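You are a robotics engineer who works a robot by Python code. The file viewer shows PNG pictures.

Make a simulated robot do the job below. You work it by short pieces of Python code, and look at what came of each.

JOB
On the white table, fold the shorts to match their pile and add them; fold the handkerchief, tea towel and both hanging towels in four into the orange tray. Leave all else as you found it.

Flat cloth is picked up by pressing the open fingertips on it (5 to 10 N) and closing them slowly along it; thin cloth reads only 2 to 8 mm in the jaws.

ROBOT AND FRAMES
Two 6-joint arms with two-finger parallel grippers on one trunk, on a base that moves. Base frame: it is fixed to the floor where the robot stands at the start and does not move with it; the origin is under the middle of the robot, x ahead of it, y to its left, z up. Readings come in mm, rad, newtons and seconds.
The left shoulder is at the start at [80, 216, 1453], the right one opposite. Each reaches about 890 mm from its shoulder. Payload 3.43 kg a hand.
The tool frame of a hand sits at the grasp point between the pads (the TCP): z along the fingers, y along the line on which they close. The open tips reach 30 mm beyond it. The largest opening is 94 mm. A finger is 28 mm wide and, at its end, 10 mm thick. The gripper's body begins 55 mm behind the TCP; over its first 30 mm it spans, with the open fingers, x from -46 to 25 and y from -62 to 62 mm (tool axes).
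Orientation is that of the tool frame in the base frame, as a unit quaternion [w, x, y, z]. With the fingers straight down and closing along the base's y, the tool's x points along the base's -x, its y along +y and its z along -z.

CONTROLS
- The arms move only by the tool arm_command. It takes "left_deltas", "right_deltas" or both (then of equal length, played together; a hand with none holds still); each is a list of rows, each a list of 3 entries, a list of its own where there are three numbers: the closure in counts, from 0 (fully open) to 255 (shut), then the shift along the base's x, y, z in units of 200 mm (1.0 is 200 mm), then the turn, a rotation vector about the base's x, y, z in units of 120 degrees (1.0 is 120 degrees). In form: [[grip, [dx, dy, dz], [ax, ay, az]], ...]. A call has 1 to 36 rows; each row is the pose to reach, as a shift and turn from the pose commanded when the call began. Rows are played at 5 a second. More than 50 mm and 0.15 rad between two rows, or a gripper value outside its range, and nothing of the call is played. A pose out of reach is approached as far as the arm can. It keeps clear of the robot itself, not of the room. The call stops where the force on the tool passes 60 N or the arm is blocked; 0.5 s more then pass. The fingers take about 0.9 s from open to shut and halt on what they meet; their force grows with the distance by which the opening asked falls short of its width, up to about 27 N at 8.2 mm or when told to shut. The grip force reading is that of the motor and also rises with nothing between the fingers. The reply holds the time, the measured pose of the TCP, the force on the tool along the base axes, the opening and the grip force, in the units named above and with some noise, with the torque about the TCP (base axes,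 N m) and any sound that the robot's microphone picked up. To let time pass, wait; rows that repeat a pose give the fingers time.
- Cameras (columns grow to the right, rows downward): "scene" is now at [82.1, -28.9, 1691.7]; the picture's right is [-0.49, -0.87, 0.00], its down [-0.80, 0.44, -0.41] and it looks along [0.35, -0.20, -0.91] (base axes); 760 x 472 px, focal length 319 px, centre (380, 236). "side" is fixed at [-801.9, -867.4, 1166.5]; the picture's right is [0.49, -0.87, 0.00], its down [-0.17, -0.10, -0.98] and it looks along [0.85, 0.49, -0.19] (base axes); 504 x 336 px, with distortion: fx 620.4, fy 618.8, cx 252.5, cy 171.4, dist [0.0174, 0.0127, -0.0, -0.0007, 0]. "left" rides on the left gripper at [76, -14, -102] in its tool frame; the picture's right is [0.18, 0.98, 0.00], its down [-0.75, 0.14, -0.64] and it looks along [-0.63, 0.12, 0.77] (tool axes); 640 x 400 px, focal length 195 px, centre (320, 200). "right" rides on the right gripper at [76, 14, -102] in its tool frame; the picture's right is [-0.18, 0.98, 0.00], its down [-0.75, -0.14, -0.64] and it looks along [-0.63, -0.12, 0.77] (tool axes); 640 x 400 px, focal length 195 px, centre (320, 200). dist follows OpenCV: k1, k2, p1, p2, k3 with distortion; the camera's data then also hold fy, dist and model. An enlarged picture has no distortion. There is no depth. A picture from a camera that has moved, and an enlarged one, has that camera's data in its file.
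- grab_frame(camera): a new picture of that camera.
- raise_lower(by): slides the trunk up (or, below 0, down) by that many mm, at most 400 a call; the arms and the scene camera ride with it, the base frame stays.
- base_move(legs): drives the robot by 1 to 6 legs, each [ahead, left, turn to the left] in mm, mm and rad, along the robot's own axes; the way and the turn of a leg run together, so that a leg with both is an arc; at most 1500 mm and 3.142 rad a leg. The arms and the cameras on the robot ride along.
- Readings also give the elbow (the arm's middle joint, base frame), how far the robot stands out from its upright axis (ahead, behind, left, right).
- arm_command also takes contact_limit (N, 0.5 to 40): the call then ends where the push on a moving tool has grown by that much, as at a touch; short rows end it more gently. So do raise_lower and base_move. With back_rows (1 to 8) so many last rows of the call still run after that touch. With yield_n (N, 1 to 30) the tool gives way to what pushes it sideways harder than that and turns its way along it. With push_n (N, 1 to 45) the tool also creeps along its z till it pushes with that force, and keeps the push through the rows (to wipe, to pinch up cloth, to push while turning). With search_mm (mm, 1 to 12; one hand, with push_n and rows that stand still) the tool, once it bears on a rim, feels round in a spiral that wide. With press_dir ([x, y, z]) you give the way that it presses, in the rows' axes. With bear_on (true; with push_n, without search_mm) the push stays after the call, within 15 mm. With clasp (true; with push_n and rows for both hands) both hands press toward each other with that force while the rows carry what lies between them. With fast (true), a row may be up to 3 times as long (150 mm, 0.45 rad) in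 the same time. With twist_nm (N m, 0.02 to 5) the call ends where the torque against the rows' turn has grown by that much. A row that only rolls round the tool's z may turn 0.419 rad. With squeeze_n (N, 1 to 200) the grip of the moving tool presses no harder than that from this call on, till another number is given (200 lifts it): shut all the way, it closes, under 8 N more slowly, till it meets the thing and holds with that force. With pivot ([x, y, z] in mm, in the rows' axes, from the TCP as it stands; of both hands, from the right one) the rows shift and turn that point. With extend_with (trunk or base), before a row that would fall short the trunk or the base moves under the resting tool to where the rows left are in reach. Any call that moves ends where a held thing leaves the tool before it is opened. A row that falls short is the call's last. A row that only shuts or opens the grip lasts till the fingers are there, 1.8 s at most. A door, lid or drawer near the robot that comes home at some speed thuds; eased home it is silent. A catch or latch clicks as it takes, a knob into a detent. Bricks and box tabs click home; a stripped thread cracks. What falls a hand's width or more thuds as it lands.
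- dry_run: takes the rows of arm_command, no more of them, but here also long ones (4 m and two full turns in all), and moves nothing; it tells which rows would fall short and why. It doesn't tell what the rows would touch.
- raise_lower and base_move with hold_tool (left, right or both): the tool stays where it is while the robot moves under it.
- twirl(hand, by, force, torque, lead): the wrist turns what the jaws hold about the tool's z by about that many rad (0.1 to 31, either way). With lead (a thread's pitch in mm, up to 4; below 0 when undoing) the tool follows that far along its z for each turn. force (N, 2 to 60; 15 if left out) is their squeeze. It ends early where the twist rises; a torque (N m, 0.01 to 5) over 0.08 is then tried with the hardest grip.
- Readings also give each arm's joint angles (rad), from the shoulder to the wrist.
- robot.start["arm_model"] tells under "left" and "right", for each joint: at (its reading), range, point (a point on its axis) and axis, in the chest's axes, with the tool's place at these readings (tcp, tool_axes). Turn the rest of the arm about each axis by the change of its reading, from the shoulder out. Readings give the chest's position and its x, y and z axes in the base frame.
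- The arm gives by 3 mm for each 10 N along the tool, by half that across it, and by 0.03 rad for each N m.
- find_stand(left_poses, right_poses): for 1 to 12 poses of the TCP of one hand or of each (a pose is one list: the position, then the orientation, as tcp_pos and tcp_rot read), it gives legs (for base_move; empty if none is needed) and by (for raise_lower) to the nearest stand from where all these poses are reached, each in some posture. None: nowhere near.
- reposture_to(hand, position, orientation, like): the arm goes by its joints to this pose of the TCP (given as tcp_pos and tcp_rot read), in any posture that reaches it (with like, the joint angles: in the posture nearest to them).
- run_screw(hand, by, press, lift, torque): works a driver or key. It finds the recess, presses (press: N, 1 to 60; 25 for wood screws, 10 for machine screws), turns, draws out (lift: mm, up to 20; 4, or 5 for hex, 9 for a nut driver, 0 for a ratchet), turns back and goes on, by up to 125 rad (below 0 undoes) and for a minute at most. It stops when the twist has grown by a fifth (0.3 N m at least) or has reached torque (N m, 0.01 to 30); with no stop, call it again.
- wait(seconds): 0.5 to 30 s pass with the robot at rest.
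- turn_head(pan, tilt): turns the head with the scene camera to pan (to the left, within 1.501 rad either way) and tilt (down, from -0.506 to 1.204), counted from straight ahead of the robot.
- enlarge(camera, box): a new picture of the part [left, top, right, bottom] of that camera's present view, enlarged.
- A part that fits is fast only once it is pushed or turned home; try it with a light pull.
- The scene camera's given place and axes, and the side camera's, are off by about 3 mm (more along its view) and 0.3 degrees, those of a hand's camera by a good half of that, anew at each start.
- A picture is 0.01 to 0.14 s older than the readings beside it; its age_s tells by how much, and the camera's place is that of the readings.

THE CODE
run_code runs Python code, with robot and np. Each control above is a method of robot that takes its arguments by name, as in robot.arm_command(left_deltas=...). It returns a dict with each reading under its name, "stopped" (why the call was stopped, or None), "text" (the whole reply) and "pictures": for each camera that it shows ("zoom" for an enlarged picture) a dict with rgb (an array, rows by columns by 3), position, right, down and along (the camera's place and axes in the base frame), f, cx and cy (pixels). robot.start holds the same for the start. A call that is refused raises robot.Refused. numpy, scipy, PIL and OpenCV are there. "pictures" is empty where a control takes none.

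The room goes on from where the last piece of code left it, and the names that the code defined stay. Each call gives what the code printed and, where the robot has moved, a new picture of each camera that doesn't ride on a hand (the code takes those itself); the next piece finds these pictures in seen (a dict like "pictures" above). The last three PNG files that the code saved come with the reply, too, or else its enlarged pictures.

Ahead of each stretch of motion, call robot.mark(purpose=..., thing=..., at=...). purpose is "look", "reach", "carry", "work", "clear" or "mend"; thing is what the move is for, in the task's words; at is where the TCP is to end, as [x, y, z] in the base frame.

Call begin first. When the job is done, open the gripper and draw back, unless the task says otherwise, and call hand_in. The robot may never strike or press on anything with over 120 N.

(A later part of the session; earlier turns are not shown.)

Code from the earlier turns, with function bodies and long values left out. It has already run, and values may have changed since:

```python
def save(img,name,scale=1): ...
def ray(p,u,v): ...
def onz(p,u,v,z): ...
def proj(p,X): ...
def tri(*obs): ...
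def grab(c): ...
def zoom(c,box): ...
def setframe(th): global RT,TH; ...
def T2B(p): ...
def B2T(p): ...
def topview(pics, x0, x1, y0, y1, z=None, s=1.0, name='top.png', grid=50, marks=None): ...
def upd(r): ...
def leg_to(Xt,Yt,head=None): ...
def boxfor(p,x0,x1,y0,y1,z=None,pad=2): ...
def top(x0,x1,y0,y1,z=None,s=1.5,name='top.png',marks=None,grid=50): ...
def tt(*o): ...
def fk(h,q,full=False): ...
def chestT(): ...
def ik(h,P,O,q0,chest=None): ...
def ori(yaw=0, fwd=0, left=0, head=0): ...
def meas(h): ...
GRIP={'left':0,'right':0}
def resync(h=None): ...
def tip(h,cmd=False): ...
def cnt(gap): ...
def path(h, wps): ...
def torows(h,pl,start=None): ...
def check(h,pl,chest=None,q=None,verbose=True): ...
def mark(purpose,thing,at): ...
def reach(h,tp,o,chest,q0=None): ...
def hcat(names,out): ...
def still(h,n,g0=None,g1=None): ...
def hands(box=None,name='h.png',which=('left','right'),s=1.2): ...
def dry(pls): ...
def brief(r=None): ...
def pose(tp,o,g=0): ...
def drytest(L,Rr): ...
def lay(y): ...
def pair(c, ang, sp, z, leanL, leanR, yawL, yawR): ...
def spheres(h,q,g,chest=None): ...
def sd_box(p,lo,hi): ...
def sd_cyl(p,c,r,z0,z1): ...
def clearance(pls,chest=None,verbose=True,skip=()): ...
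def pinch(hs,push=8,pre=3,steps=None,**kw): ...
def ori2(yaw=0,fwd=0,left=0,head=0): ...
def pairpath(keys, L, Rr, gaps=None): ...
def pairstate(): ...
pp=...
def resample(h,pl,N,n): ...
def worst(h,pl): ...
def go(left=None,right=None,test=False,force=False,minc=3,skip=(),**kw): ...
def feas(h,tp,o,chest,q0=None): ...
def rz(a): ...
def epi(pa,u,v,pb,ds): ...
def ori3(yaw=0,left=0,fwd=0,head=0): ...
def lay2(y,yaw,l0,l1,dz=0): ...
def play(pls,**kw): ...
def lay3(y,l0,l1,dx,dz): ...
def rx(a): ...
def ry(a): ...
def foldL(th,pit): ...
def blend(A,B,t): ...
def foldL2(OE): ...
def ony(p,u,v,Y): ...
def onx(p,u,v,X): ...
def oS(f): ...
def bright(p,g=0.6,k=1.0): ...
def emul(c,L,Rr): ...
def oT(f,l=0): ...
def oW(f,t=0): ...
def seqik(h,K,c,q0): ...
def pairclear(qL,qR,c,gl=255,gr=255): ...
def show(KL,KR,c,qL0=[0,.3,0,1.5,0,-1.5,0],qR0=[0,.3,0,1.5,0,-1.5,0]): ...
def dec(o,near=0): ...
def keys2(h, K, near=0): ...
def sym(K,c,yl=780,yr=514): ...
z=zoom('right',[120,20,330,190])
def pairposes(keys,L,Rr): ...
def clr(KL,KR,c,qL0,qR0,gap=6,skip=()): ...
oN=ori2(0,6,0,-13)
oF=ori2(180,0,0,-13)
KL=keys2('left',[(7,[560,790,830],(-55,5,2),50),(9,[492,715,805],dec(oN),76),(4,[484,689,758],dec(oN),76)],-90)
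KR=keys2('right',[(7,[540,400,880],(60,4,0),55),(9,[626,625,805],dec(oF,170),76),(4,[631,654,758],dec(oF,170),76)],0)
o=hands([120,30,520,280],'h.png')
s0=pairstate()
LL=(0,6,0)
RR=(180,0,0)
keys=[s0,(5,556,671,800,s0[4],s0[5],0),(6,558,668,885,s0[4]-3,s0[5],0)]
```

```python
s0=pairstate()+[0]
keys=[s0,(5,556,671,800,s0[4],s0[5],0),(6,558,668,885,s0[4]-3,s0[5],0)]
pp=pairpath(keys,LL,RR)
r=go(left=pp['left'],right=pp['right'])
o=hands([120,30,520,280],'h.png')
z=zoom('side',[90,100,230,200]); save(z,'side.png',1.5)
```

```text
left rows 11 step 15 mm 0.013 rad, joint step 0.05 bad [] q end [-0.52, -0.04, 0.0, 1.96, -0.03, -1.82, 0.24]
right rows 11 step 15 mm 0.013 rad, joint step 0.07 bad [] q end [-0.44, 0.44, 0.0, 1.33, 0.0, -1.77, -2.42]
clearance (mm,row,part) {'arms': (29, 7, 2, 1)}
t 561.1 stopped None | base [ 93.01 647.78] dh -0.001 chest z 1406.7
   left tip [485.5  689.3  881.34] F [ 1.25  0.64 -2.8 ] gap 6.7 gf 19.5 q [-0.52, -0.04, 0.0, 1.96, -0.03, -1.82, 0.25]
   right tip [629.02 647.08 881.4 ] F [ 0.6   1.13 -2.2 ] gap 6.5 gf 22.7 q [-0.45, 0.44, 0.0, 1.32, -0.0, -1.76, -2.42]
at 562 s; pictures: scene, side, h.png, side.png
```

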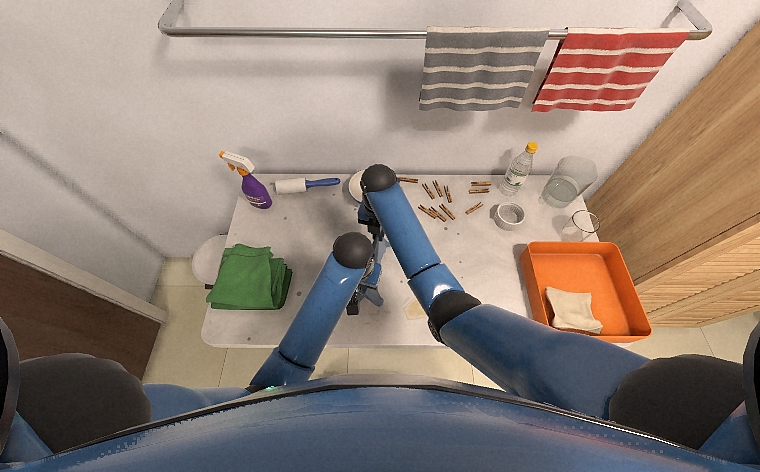

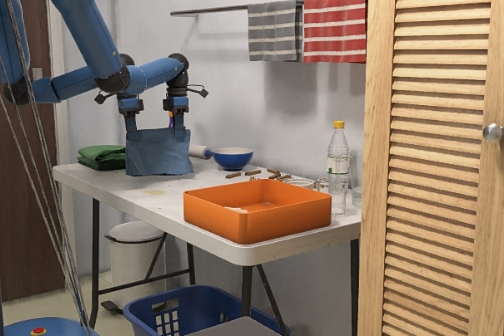

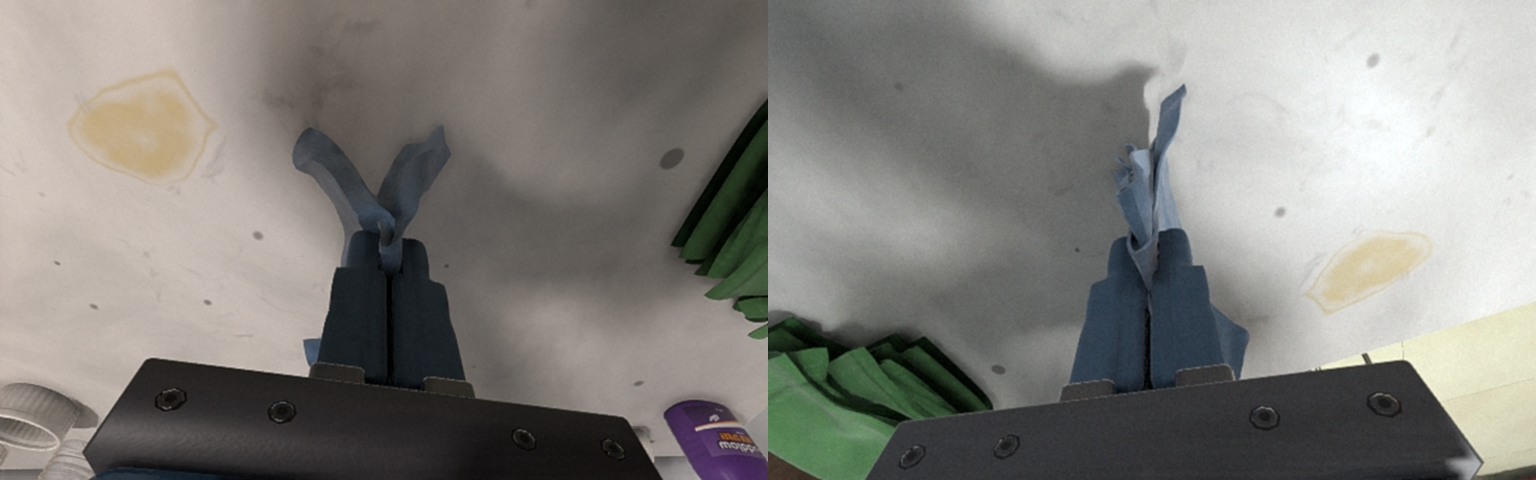

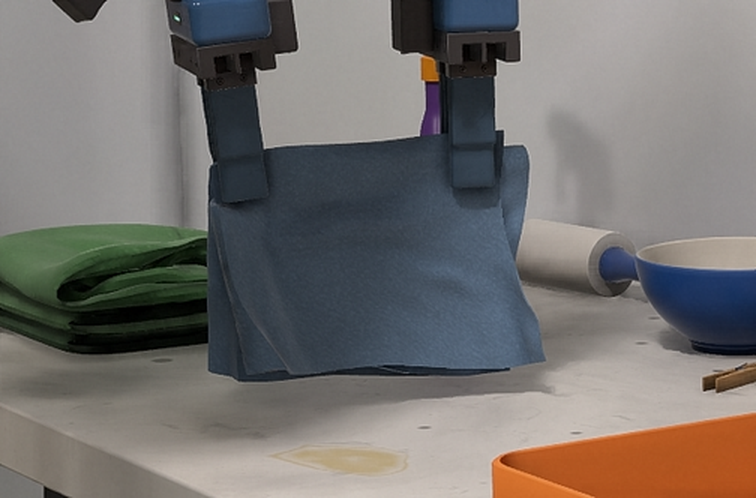

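```python
s0=pairstate()+[0]
mark('carry','tea towel',[595,158,985])
keys=[s0,(6,566,630,925,135,150,6),(8,588,510,960,90,150,18)]
pp=pairpath(keys,LL,RR)
r=go(left=pp['left'],right=pp['right'])
if r and not r['stopped']:
    r=upd(robot.base_move(legs=[leg_to(100,222)])); resync(); brief(r)
    z=zoom('side',[160,70,350,250]); save(z,'side.png',1.5)
    o=hands(None,'h.png')
```

```text
left rows 14 step 21 mm 0.110 rad, joint step 0.10 bad [] q end [-0.64, 0.25, 0.0, 1.81, -0.1, -1.74, -0.98]
right rows 14 step 20 mm 0.110 rad, joint step 0.07 bad [] q end [-0.01, 0.04, 0.0, 2.09, -0.0, -1.82, -1.56]
clearance (mm,row,part) {'arms': (41, 0, 2, 1)}
t 566.4 stopped None | base [ 93.01 647.78] dh -0.001 chest z 1406.7
   left tip [588.68 584.57 959.8 ] F [-0.79  1.08  0.1 ] gap 6.5 gf 18.8 q [-0.63, 0.26, 0.0, 1.8, -0.1, -1.75, -0.99]
   right tip [588.16 434.61 958.93] F [1.35 0.91 0.5 ] gap 6.2 gf 21.5 q [-0.01, 0.04, 0.0, 2.08, 0.0, -1.82, -1.55]
t 569.2 stopped None | base [100.45 216.01] dh -0.005 chest z 1406.7
   left tip [594.69 154.25 959.09] F [ 0.43 -1.01 -1.5 ] gap 6.5 gf 17.8 q [-0.63, 0.26, 0.0, 1.81, -0.1, -1.75, -0.99]
   right tip [594.9    4.68 958.52] F [2.13 0.37 0.2 ] gap 6.2 gf 22.1 q [-0.01, 0.05, 0.0, 2.08, 0.0, -1.82, -1.55]
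at 570 s; pictures: scene, side, side.png, h.png
```

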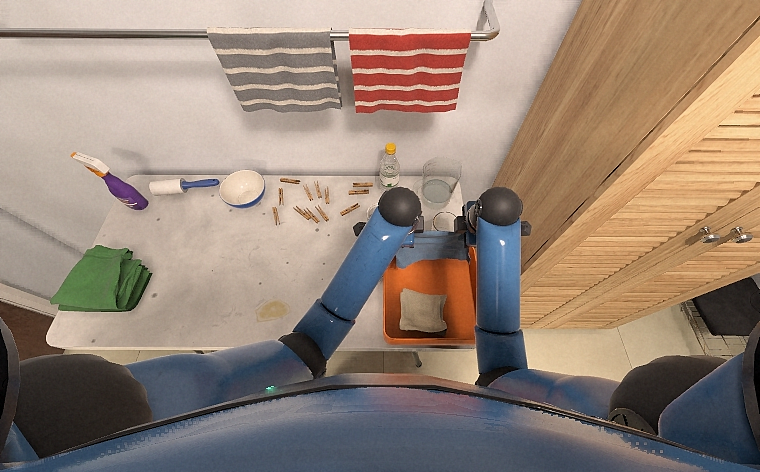

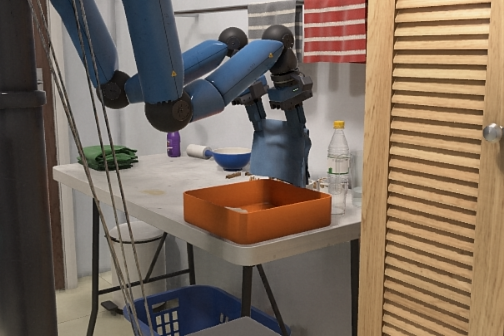

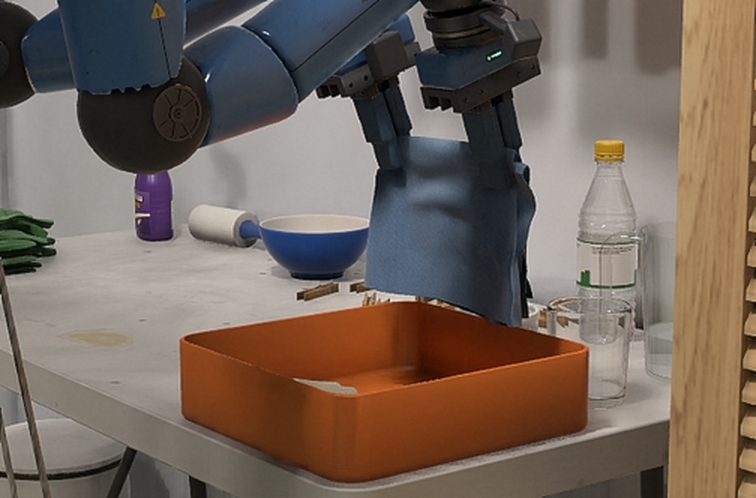

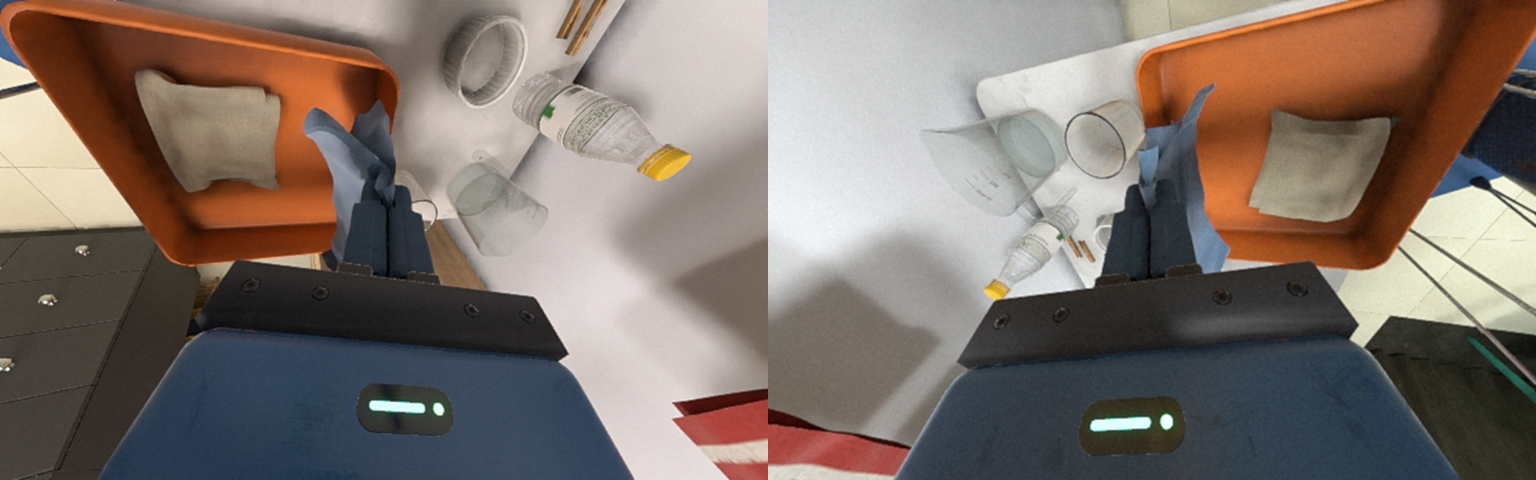

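```python
pl_=zoom('left',[200,40,400,240]); save(bright(pl_,0.8),'l.png',1.4)
pr_=zoom('right',[240,40,440,240]); save(bright(pr_,0.8),'r.png',1.4)
hcat(['l.png','r.png'],'h.png')
ps=zoom('scene',[370,200,500,350]); save(ps,'s.png',1.5)
pd=zoom('side',[235,105,325,200]); save(bright(pd,0.8),'d.png',1.8)
print(pl_['rgb'].shape,pr_['rgb'].shape,ps['rgb'].shape,pd['rgb'].shape)
```

```text
(400, 640, 3) (400, 640, 3) (472, 760, 3) (332, 504, 3)
at 570 s; pictures: h.png, s.png, d.png
```

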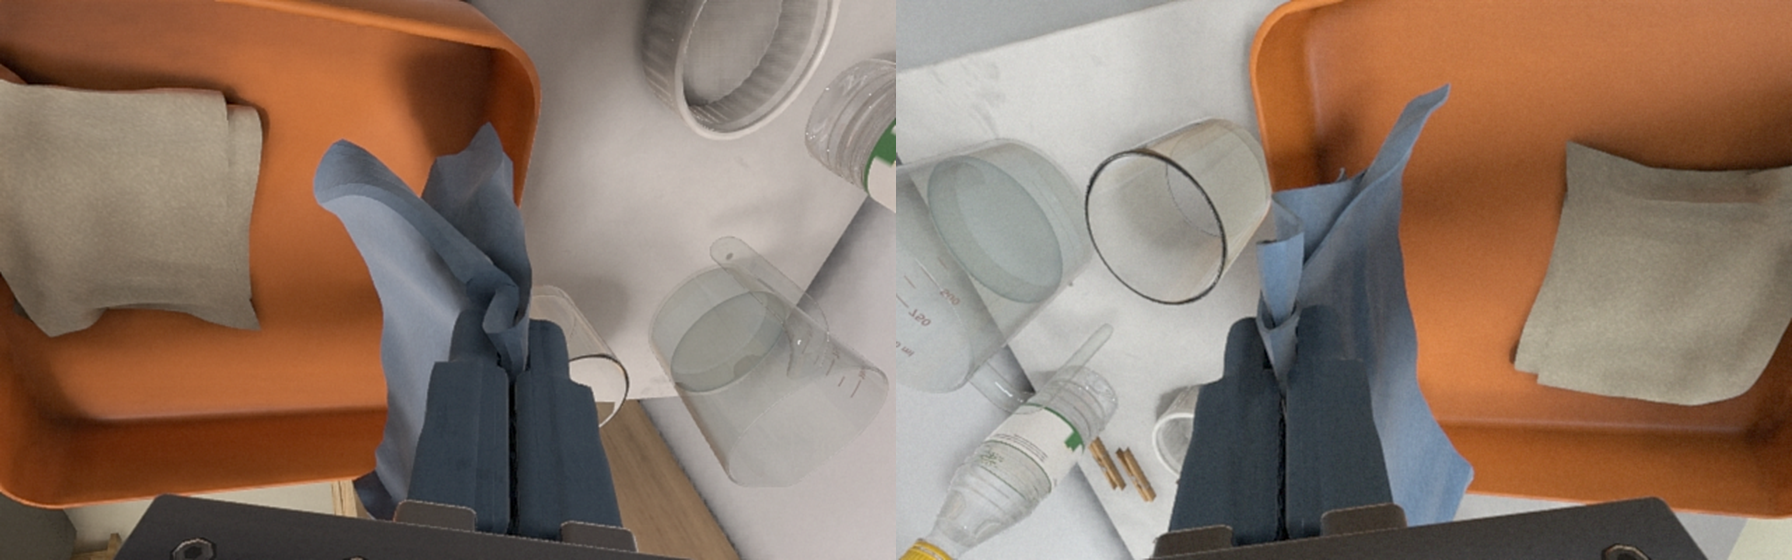

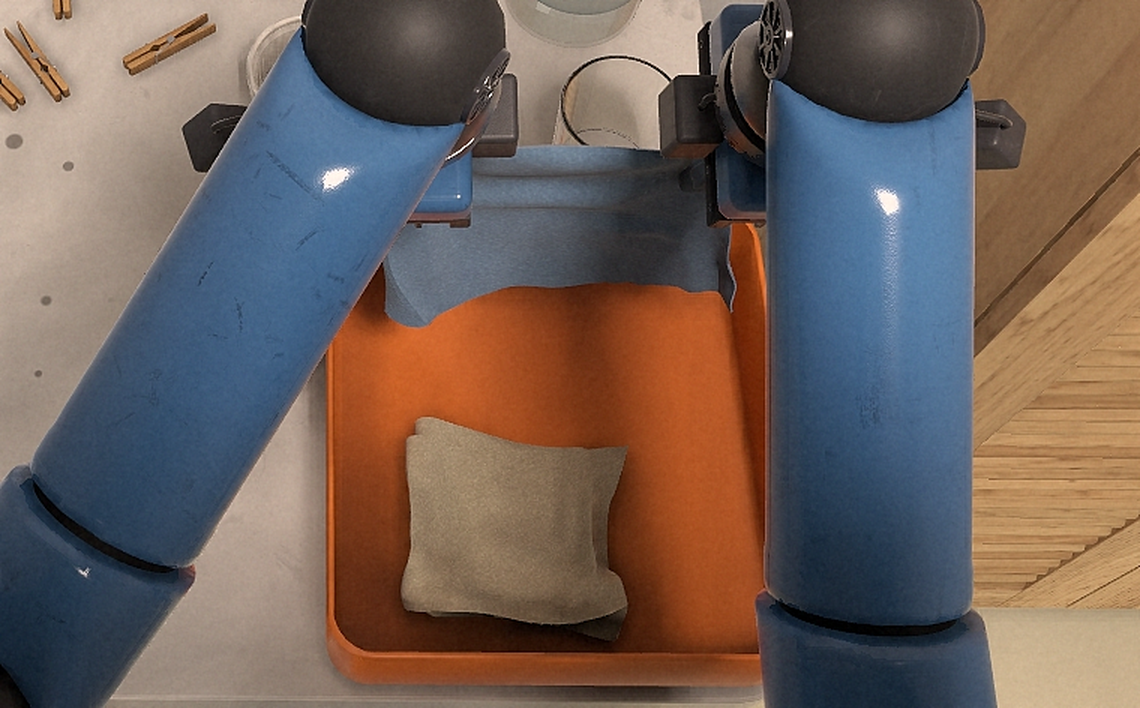

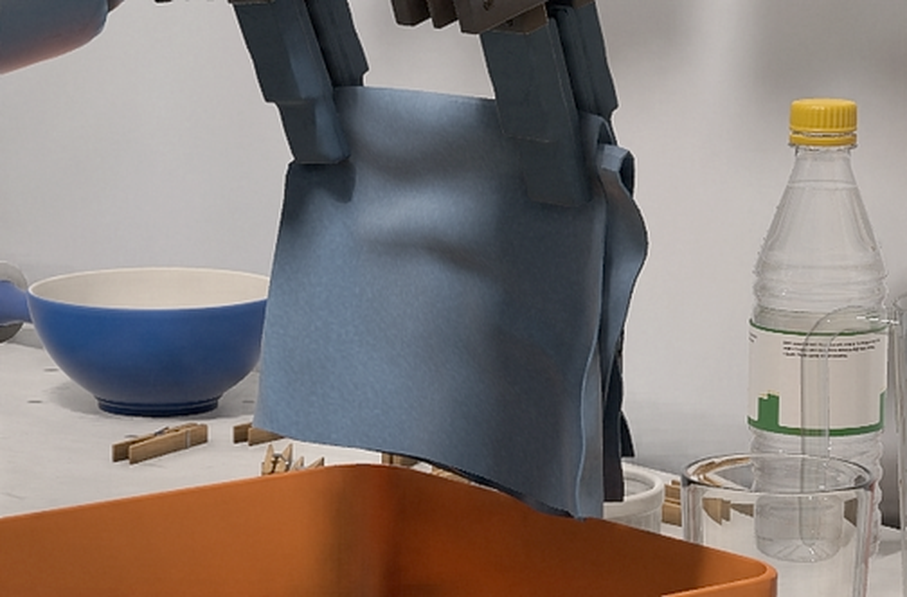

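```python
print('near-left',tt((pl_,325/1.4,165/1.4),(ps,410/1.5,325/1.5),(pd,255/1.8,428/1.8)))
print('near-right',tt((pr_,(1449-896)/1.4,85/1.4),(ps,732/1.5,311/1.5),(pd,585/1.8,517/1.8)))
print('far-left z850',B2T(onz(pl_,488/1.4,124/1.4,850)),B2T(onz(pl_,430/1.4,160/1.4,850)))
print('far-right z850',B2T(onz(pr_,(1340-896)/1.4,170/1.4,850)))
print('rim', [B2T(onz(ps,u/1.5,v/1.5,817)) for u,v in ((328,450),(328,600),(500,654),(700,655),(765,280))])
print('rim far', [B2T(onz(pl_,u/1.4,v/1.4,817)) for u,v in ((539,100),(530,170))],[B2T(onz(pr_,(u-896)/1.4,v/1.4,817)) for u,v in ((1252,80),(1266,170))])
```

```text
near-left (array([554.41, 160.79, 845.71]), [1.8, 2.1, 1.8])
near-right (array([564.2 , -31.53, 841.5 ]), [2.3, 1.5, 3.7])
far-left z850 [615.06 183.9  850.  ] [593.84 169.18 850.  ]
far-right z850 [603.8  -8.7 850. ]
rim [array([486.77, 207.62, 817.  ]), array([401.09, 208.26, 817.  ]), array([372.12, 115.71, 817.  ]), array([371.44,   7.91, 817.  ]), array([594.83, -60.94, 817.  ])]
rim far [array([647.35, 185.91, 817.  ]), array([649.86, 156.77, 817.  ])] [array([647.  , -40.54, 817.  ]), array([648.84,  -4.28, 817.  ])]
at 570 s; pictures: none, as the robot has not moved
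```

```python
s0=pairstate()+[18]; print(s0)
mark('carry','tea towel',[487,155,800])
keys=[s0,(4,598,80,910,90,150,26),(4,634,80,864,90,150,37)]
pp=pairpath(keys,LL,RR)
r=go(left=pp['left'],right=pp['right'])
pl_=zoom('left',[200,40,440,240]); save(bright(pl_,0.8),'l.png',1.4)
pr_=zoom('right',[200,40,440,240]); save(bright(pr_,0.8),'r.png',1.4)
hcat(['l.png','r.png'],'h.png')
ps=zoom('scene',[370,200,500,350]); save(ps,'s.png',1.5)
```

```text
[0, np.float64(594.7943598980507), np.float64(79.46114908772314), np.float64(958.5176820118841), np.float64(90.07731930015672), np.float64(149.5721777793184), 18]
left rows 8 step 17 mm 0.053 rad, joint step 0.10 bad [] q end [-0.68, 0.12, 0.0, 1.56, -0.33, -1.12, -0.87]
right rows 8 step 17 mm 0.053 rad, joint step 0.11 bad [] q end [-0.02, -0.12, 0.0, 1.84, -0.01, -1.07, -1.55]
clearance (mm,row,part) {'arms': (66, 0, 3, 3)}
t 572.2 stopped None | base [ 97.64 217.75] dh -0.000 chest z 1406.8
   left tip [633.64 157.85 864.93] F [-1.33 -1.98  0.1 ] gap 6.2 gf 18.4 q [-0.67, 0.12, 0.0, 1.57, -0.33, -1.12, -0.87]
   right tip [632.93   7.89 865.16] F [-1.05  2.71  0.1 ] gap 6.2 gf 21.3 q [-0.02, -0.12, 0.0, 1.84, -0.02, -1.07, -1.55]
at 574 s; pictures: scene, side, h.png, s.png
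```

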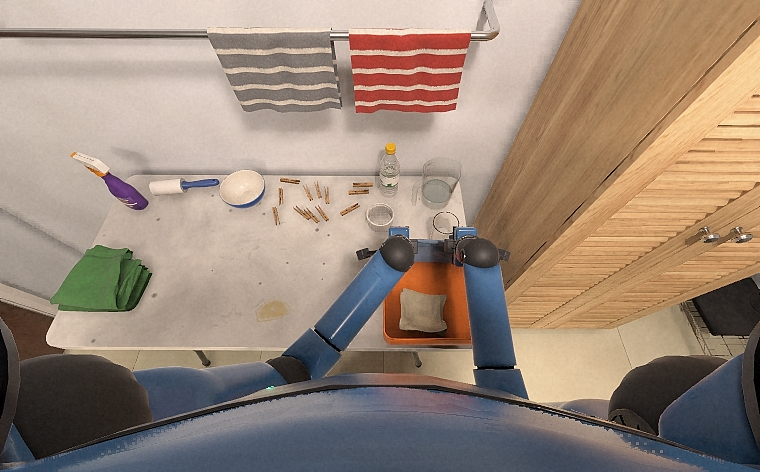

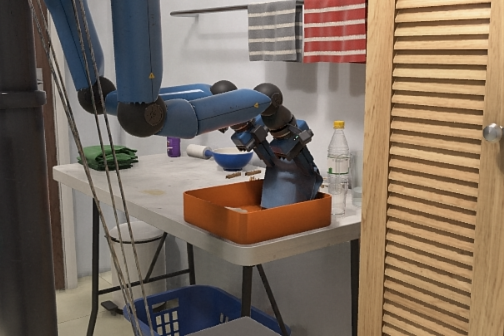

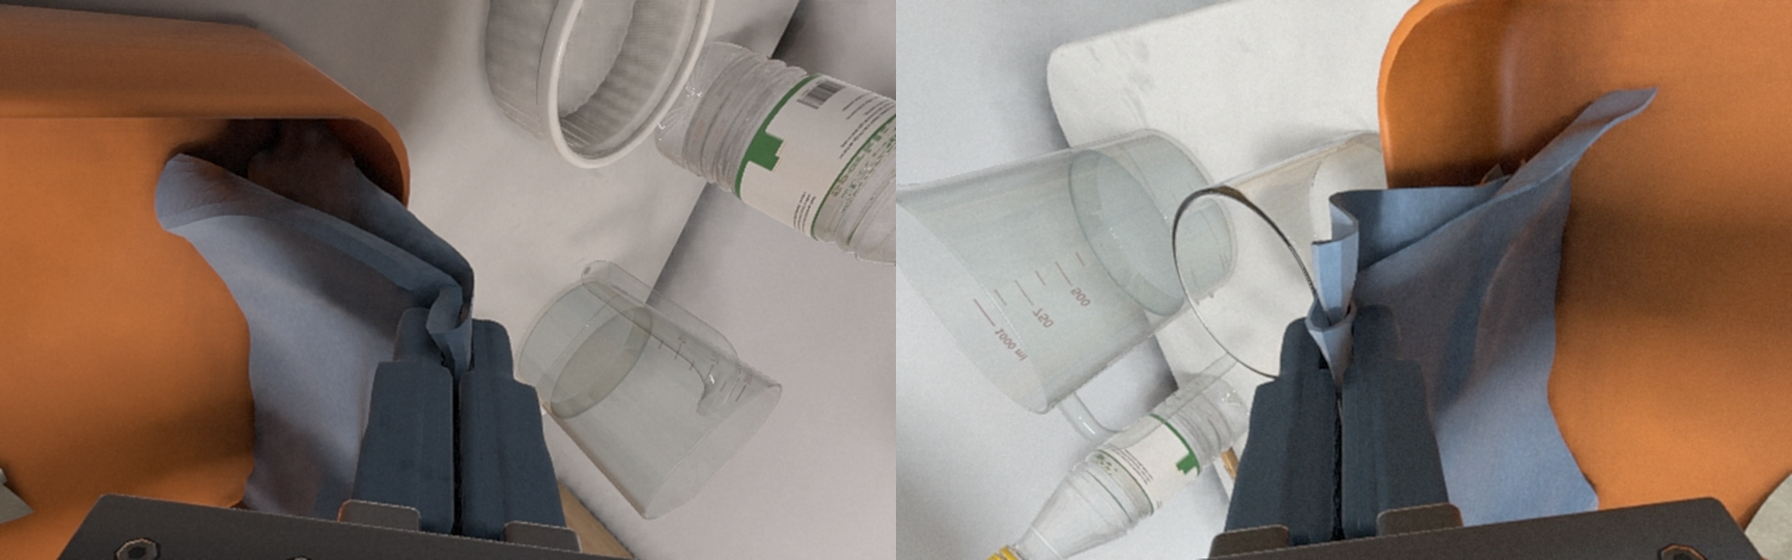

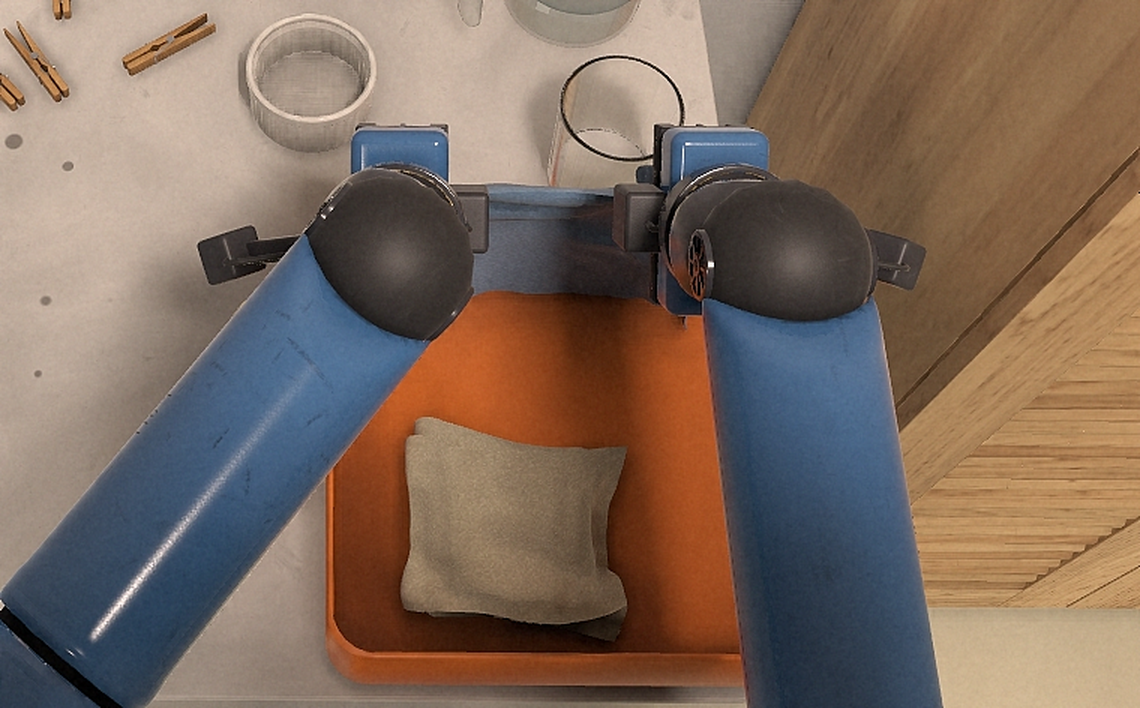

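```python
print([B2T(onz(pl_,u/1.4,v/1.4,752)) for u,v in ((160,200),(178,156),(250,165),(320,125))])
print([B2T(onz(pr_,(u-896)/1.4,v/1.4,750)) for u,v in ((1655,90),(1525,160),(1550,380),(1598,500))])
print(B2T(onz(ps,560/1.5,293/1.5,752)))
s0=pairstate()+[37]
keys=[s0,(3,612,80,852,90,150,38),(3,575,80,842,90,150,39),(3,540,80,820,90,150,40),(3,518,80,792,90,150,40)]
pp=pairpath(keys,LL,RR)
go(left=pp['left'],right=pp['right'],test=True)
```

```text
[array([591.57, 156.34, 752.  ]), array([599.62, 170.16, 752.  ]), array([623.53, 166.1 , 752.  ]), array([650.62, 178.74, 752.  ])]
[array([590.82, -27.03, 750.  ]), array([631.55,  -8.09, 750.  ]), array([617.33,  86.15, 750.  ]), array([589.12, 152.99, 750.  ])]
[616.51  53.16 752.  ]
left rows 12 step 15 mm 0.009 rad, joint step 0.05 bad [] q end [-0.94, -0.09, 0.0, 1.55, -0.57, -1.0, -0.47]
right rows 12 step 15 mm 0.007 rad, joint step 0.04 bad [] q end [-0.01, -0.44, 0.0, 1.84, -0.01, -0.7, -1.55]
clearance (mm,row,part) {'arms': (67, 11, 3, 3), 'l:tray': (20, 11, 3)}
DRY: every row is in reach
at 576 s; pictures: scene, side
```

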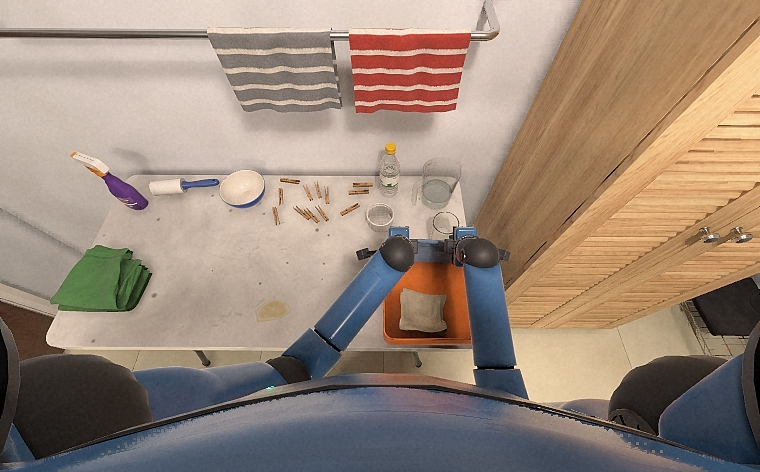

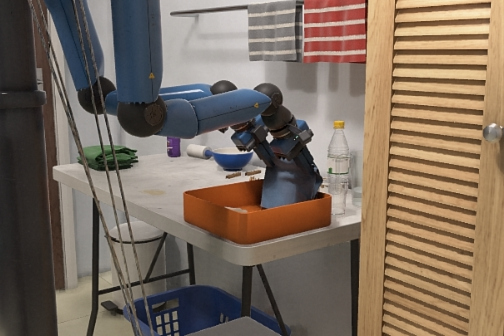

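```python
keys=[s0,(3,610,80,853,90,150,38),(3,570,80,843,90,150,39),(3,535,80,820,90,150,40),(3,512,80,795,90,150,40)]
pp=pairpath(keys,LL,RR)
r=go(left=pp['left'],right=pp['right'])
pl_=zoom('left',[180,40,460,260]); save(bright(pl_,0.7),'l.png',1.4)
pr_=zoom('right',[180,40,460,260]); save(bright(pr_,0.7),'r.png',1.4)
hcat(['l.png','r.png'],'h.png')
top(350,700,-90,260,z=752,s=2.2,name='top.png')
```

```text
left rows 12 step 15 mm 0.009 rad, joint step 0.05 bad [] q end [-0.95, -0.1, 0.0, 1.57, -0.57, -1.01, -0.46]
right rows 12 step 15 mm 0.007 rad, joint step 0.05 bad [] q end [-0.01, -0.46, 0.0, 1.86, -0.01, -0.7, -1.55]
clearance (mm,row,part) {'arms': (67, 11, 3, 3), 'l:tray': (22, 11, 3)}
t 582.5 stopped None | base [ 97.64 217.75] dh -0.000 chest z 1406.8
   left tip [511.41 155.09 794.99] F [ 3.14 -1.48  1.6 ] gap 6.2 gf 18.6 q [-0.95, -0.1, 0.0, 1.57, -0.58, -1.01, -0.46]
   right tip [512.94   4.28 795.5 ] F [-0.64  0.49 -0.1 ] gap 6.2 gf 21.9 q [-0.02, -0.45, 0.0, 1.86, -0.02, -0.71, -1.55]
at 584 s; pictures: scene, side, h.png, top.png
```

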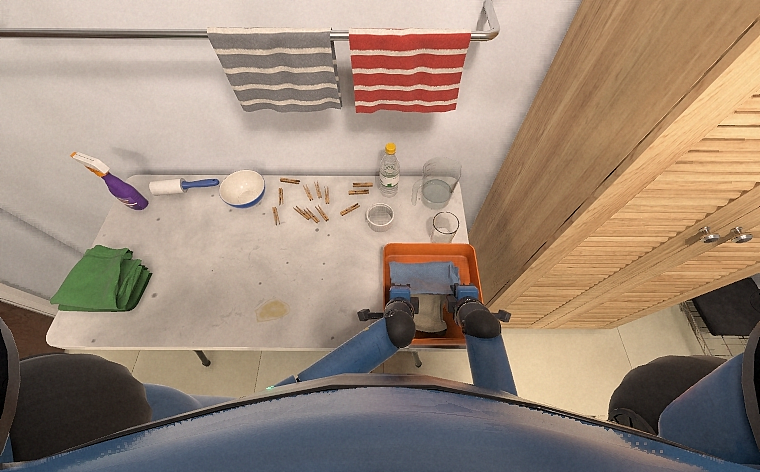

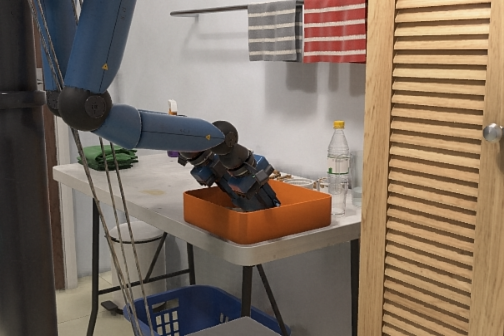

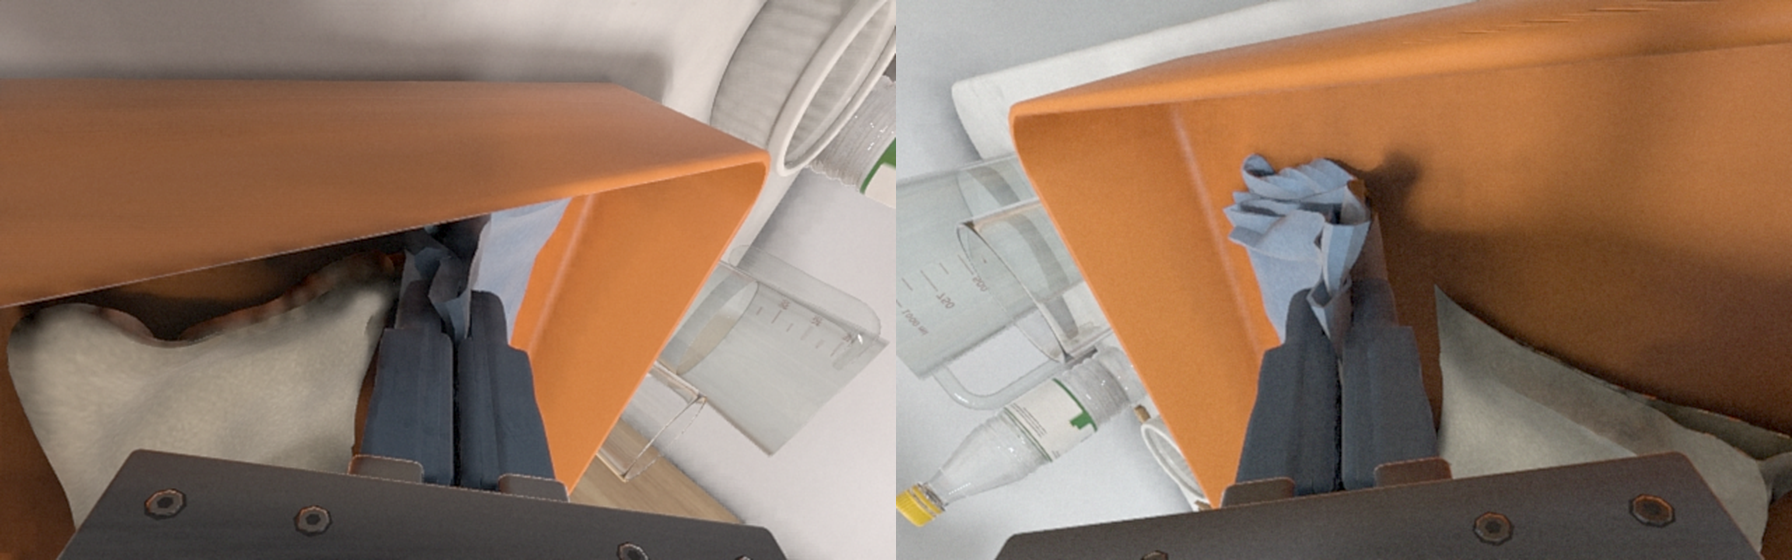

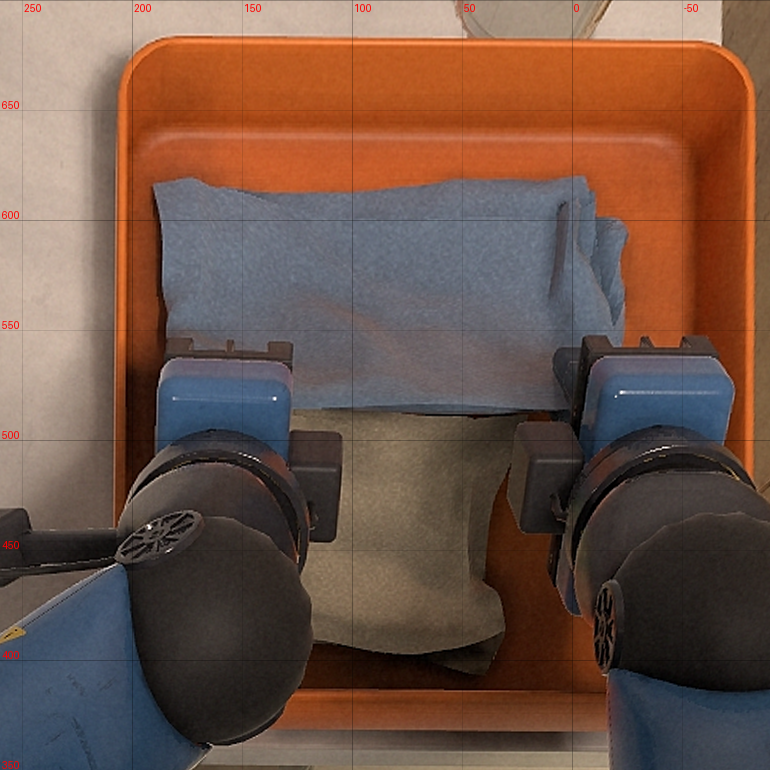

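```python
pr_=zoom('right',[255,80,355,160]); save(bright(pr_,0.8),'r.png',1.6)
ps=zoom('scene',[425,250,475,295]); save(bright(ps,0.8),'s.png',1.3)
print([B2T(onz(pr_,u,v,748)) for u,v in ((320,200),)])
```

```text
[array([570.13, -10.01, 748.  ])]
at 587 s; pictures: r.png, s.png
```

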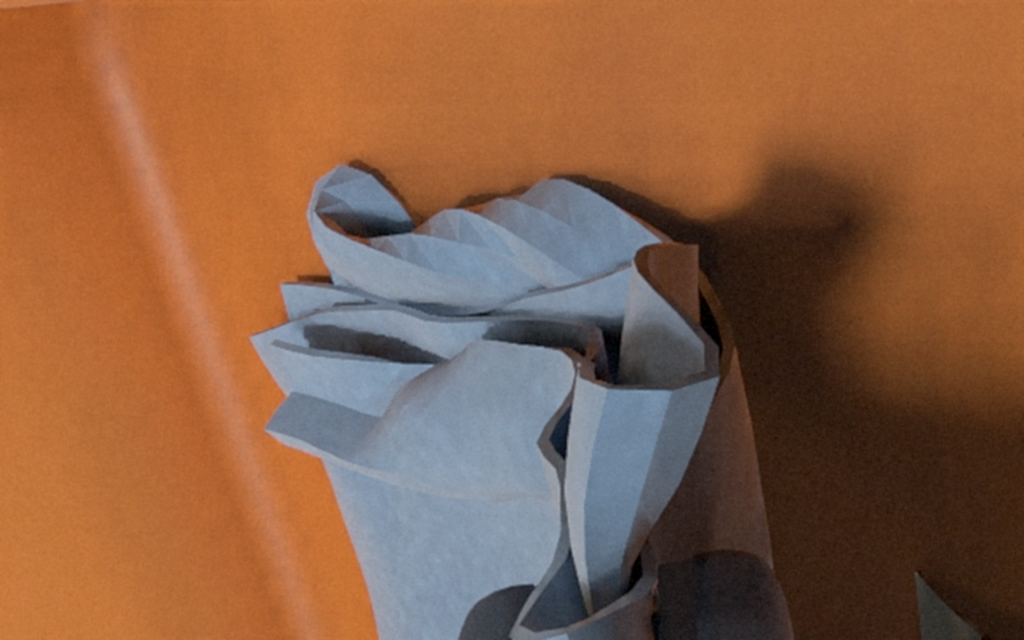

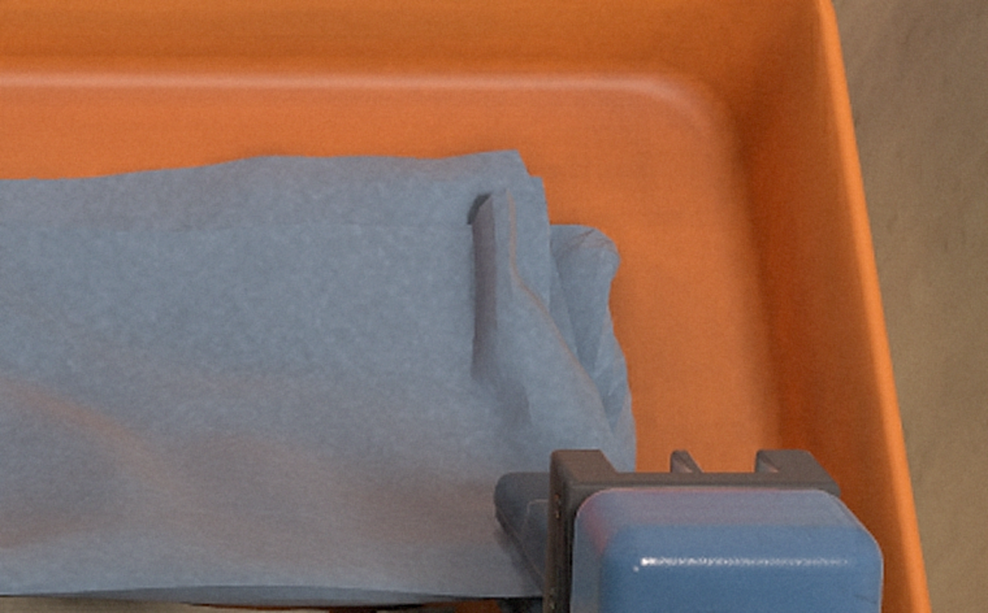

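```python
def pairrel(keys,gaps,L,Rr):
    pp=pairpath(keys,L,Rr); ts=np.cumsum([k[0] for k in keys]); t=np.arange(1,ts[-1]+1)
    for h in pp:
        g=np.interp(t,ts,[GRIP[h]]+[255 if x==0 else cnt(x) for x in gaps])
        pp[h]=[(p,o,gg) for (p,o,_),gg in zip(pp[h],g)]
    return pp
s0=pairstate()+[40]
keys=[s0,(3,498,80,775,90,150,36),(3,490,80,772,90,150,29),(3,474,80,771,90,150,18),(3,455,80,774,90,150,6),(2,450,80,800,90,150,4),(4,470,95,880,90,160,8)]
pp=pairrel(keys,[0,18,22,22,26,34],(0,6,0),RR)
# the left hand stands over the handkerchief's spine: keep it 6 mm higher
pp['left']=[(p+[0,0,6*min(1,(i+1)/3)],o,g) for i,(p,o,g) in enumerate(pp['left'])]
mark('clear','tea towel',[466,175,915])
r=go(left=pp['left'],right=pp['right'])
top(350,700,-90,260,z=755,s=2.2,name='top.png')
o=hands([120,0,520,280],'h.png')
```

```text
left rows 18 step 26 mm 0.080 rad, joint step 0.07 bad [] q end [-0.74, -0.0, 0.0, 1.92, -0.02, -1.74, -0.84]
right rows 18 step 25 mm 0.080 rad, joint step 0.10 bad [] q end [-0.05, -0.25, 0.0, 2.15, -0.01, -1.75, -1.52]
clearance (mm,row,part) {'arms': (67, 3, 3, 3), 'l:tray': (16, 2, 3), 'r:tray': (13, 2, 3)}
t 592.2 stopped None | base [ 97.64 217.75] dh -0.000 chest z 1406.7
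   left tip [470.05 175.1  885.47] F [ 0.62 -0.17 -1.  ] gap 34.1 gf 0.0 q [-0.74, -0.0, 0.0, 1.92, -0.02, -1.74, -0.84]
   right tip [469.73  15.36 879.5 ] F [ 1.46 -0.35 -1.6 ] gap 33.8 gf 0.0 q [-0.05, -0.26, 0.0, 2.15, -0.0, -1.75, -1.53]
at 592 s; pictures: scene, side, top.png, h.png
```

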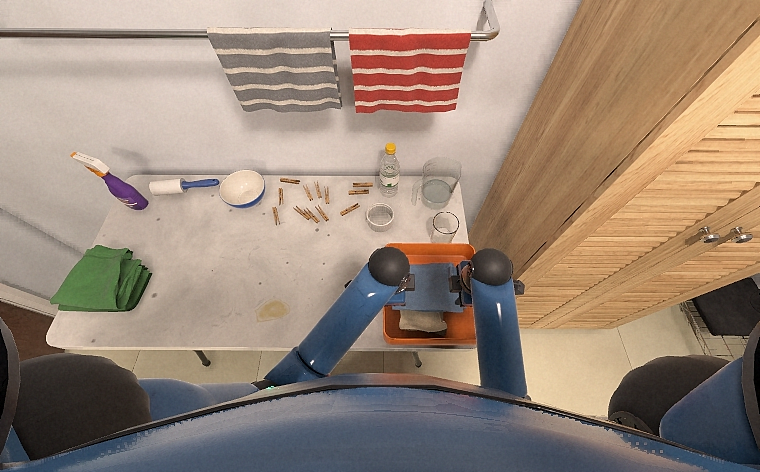

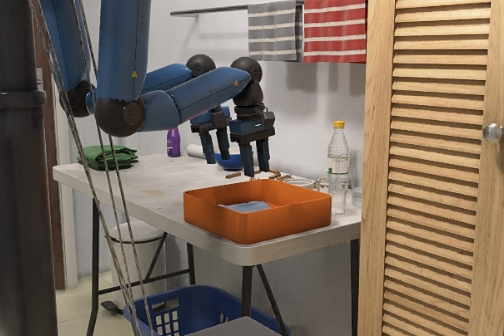

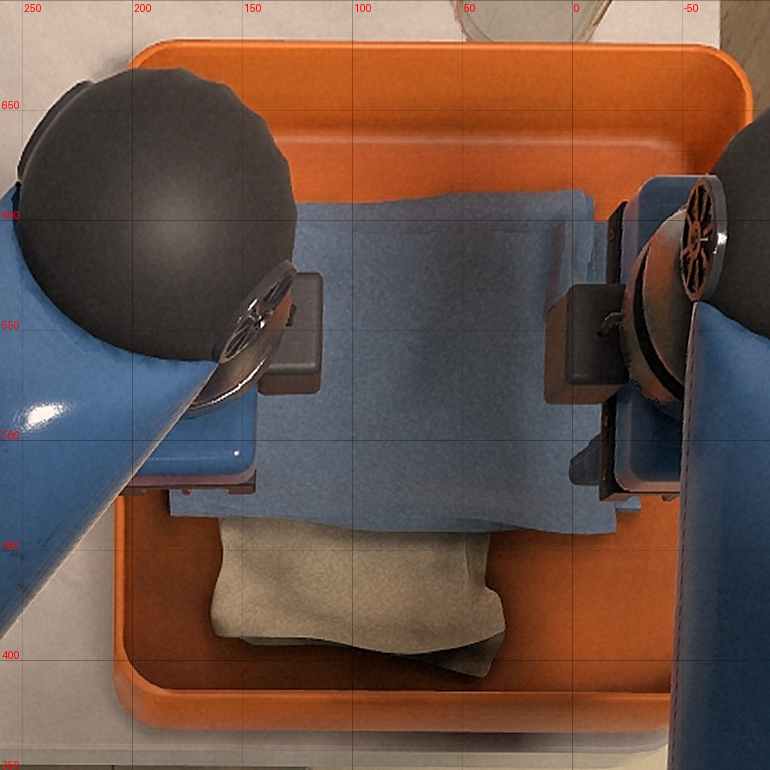

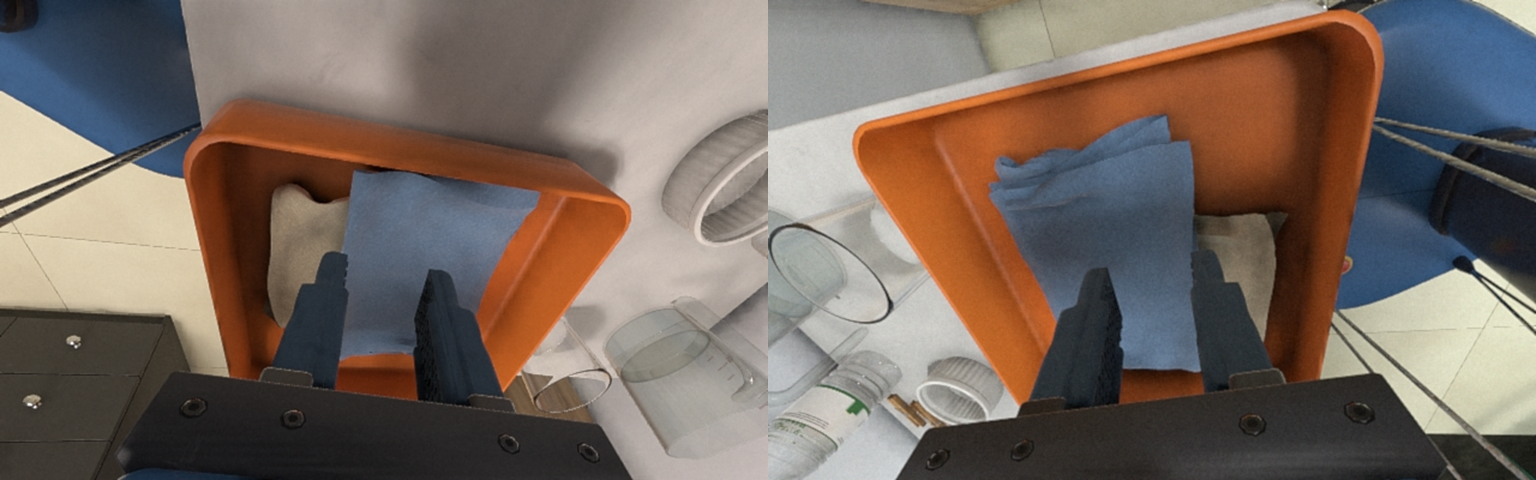

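```python
ps=zoom('scene',[335,15,485,125]); save(bright(ps,0.9),'s.png',1.5)
pd=zoom('side',[235,0,375,80]); save(bright(pd,0.8),'d.png',2)
pg=zoom('scene',[200,15,350,125]); save(bright(pg,0.9),'g.png',1.5)
print(ps['rgb'].shape,pd['rgb'].shape,B2T(ps['position']),B2T(pd['position']))
```

```text
(472, 760, 3) (332, 504, 3) [ 196.33  217.71 1652.  ] [ -395.5  -1113.11  1166.5 ]
at 592 s; pictures: s.png, d.png, g.png
```

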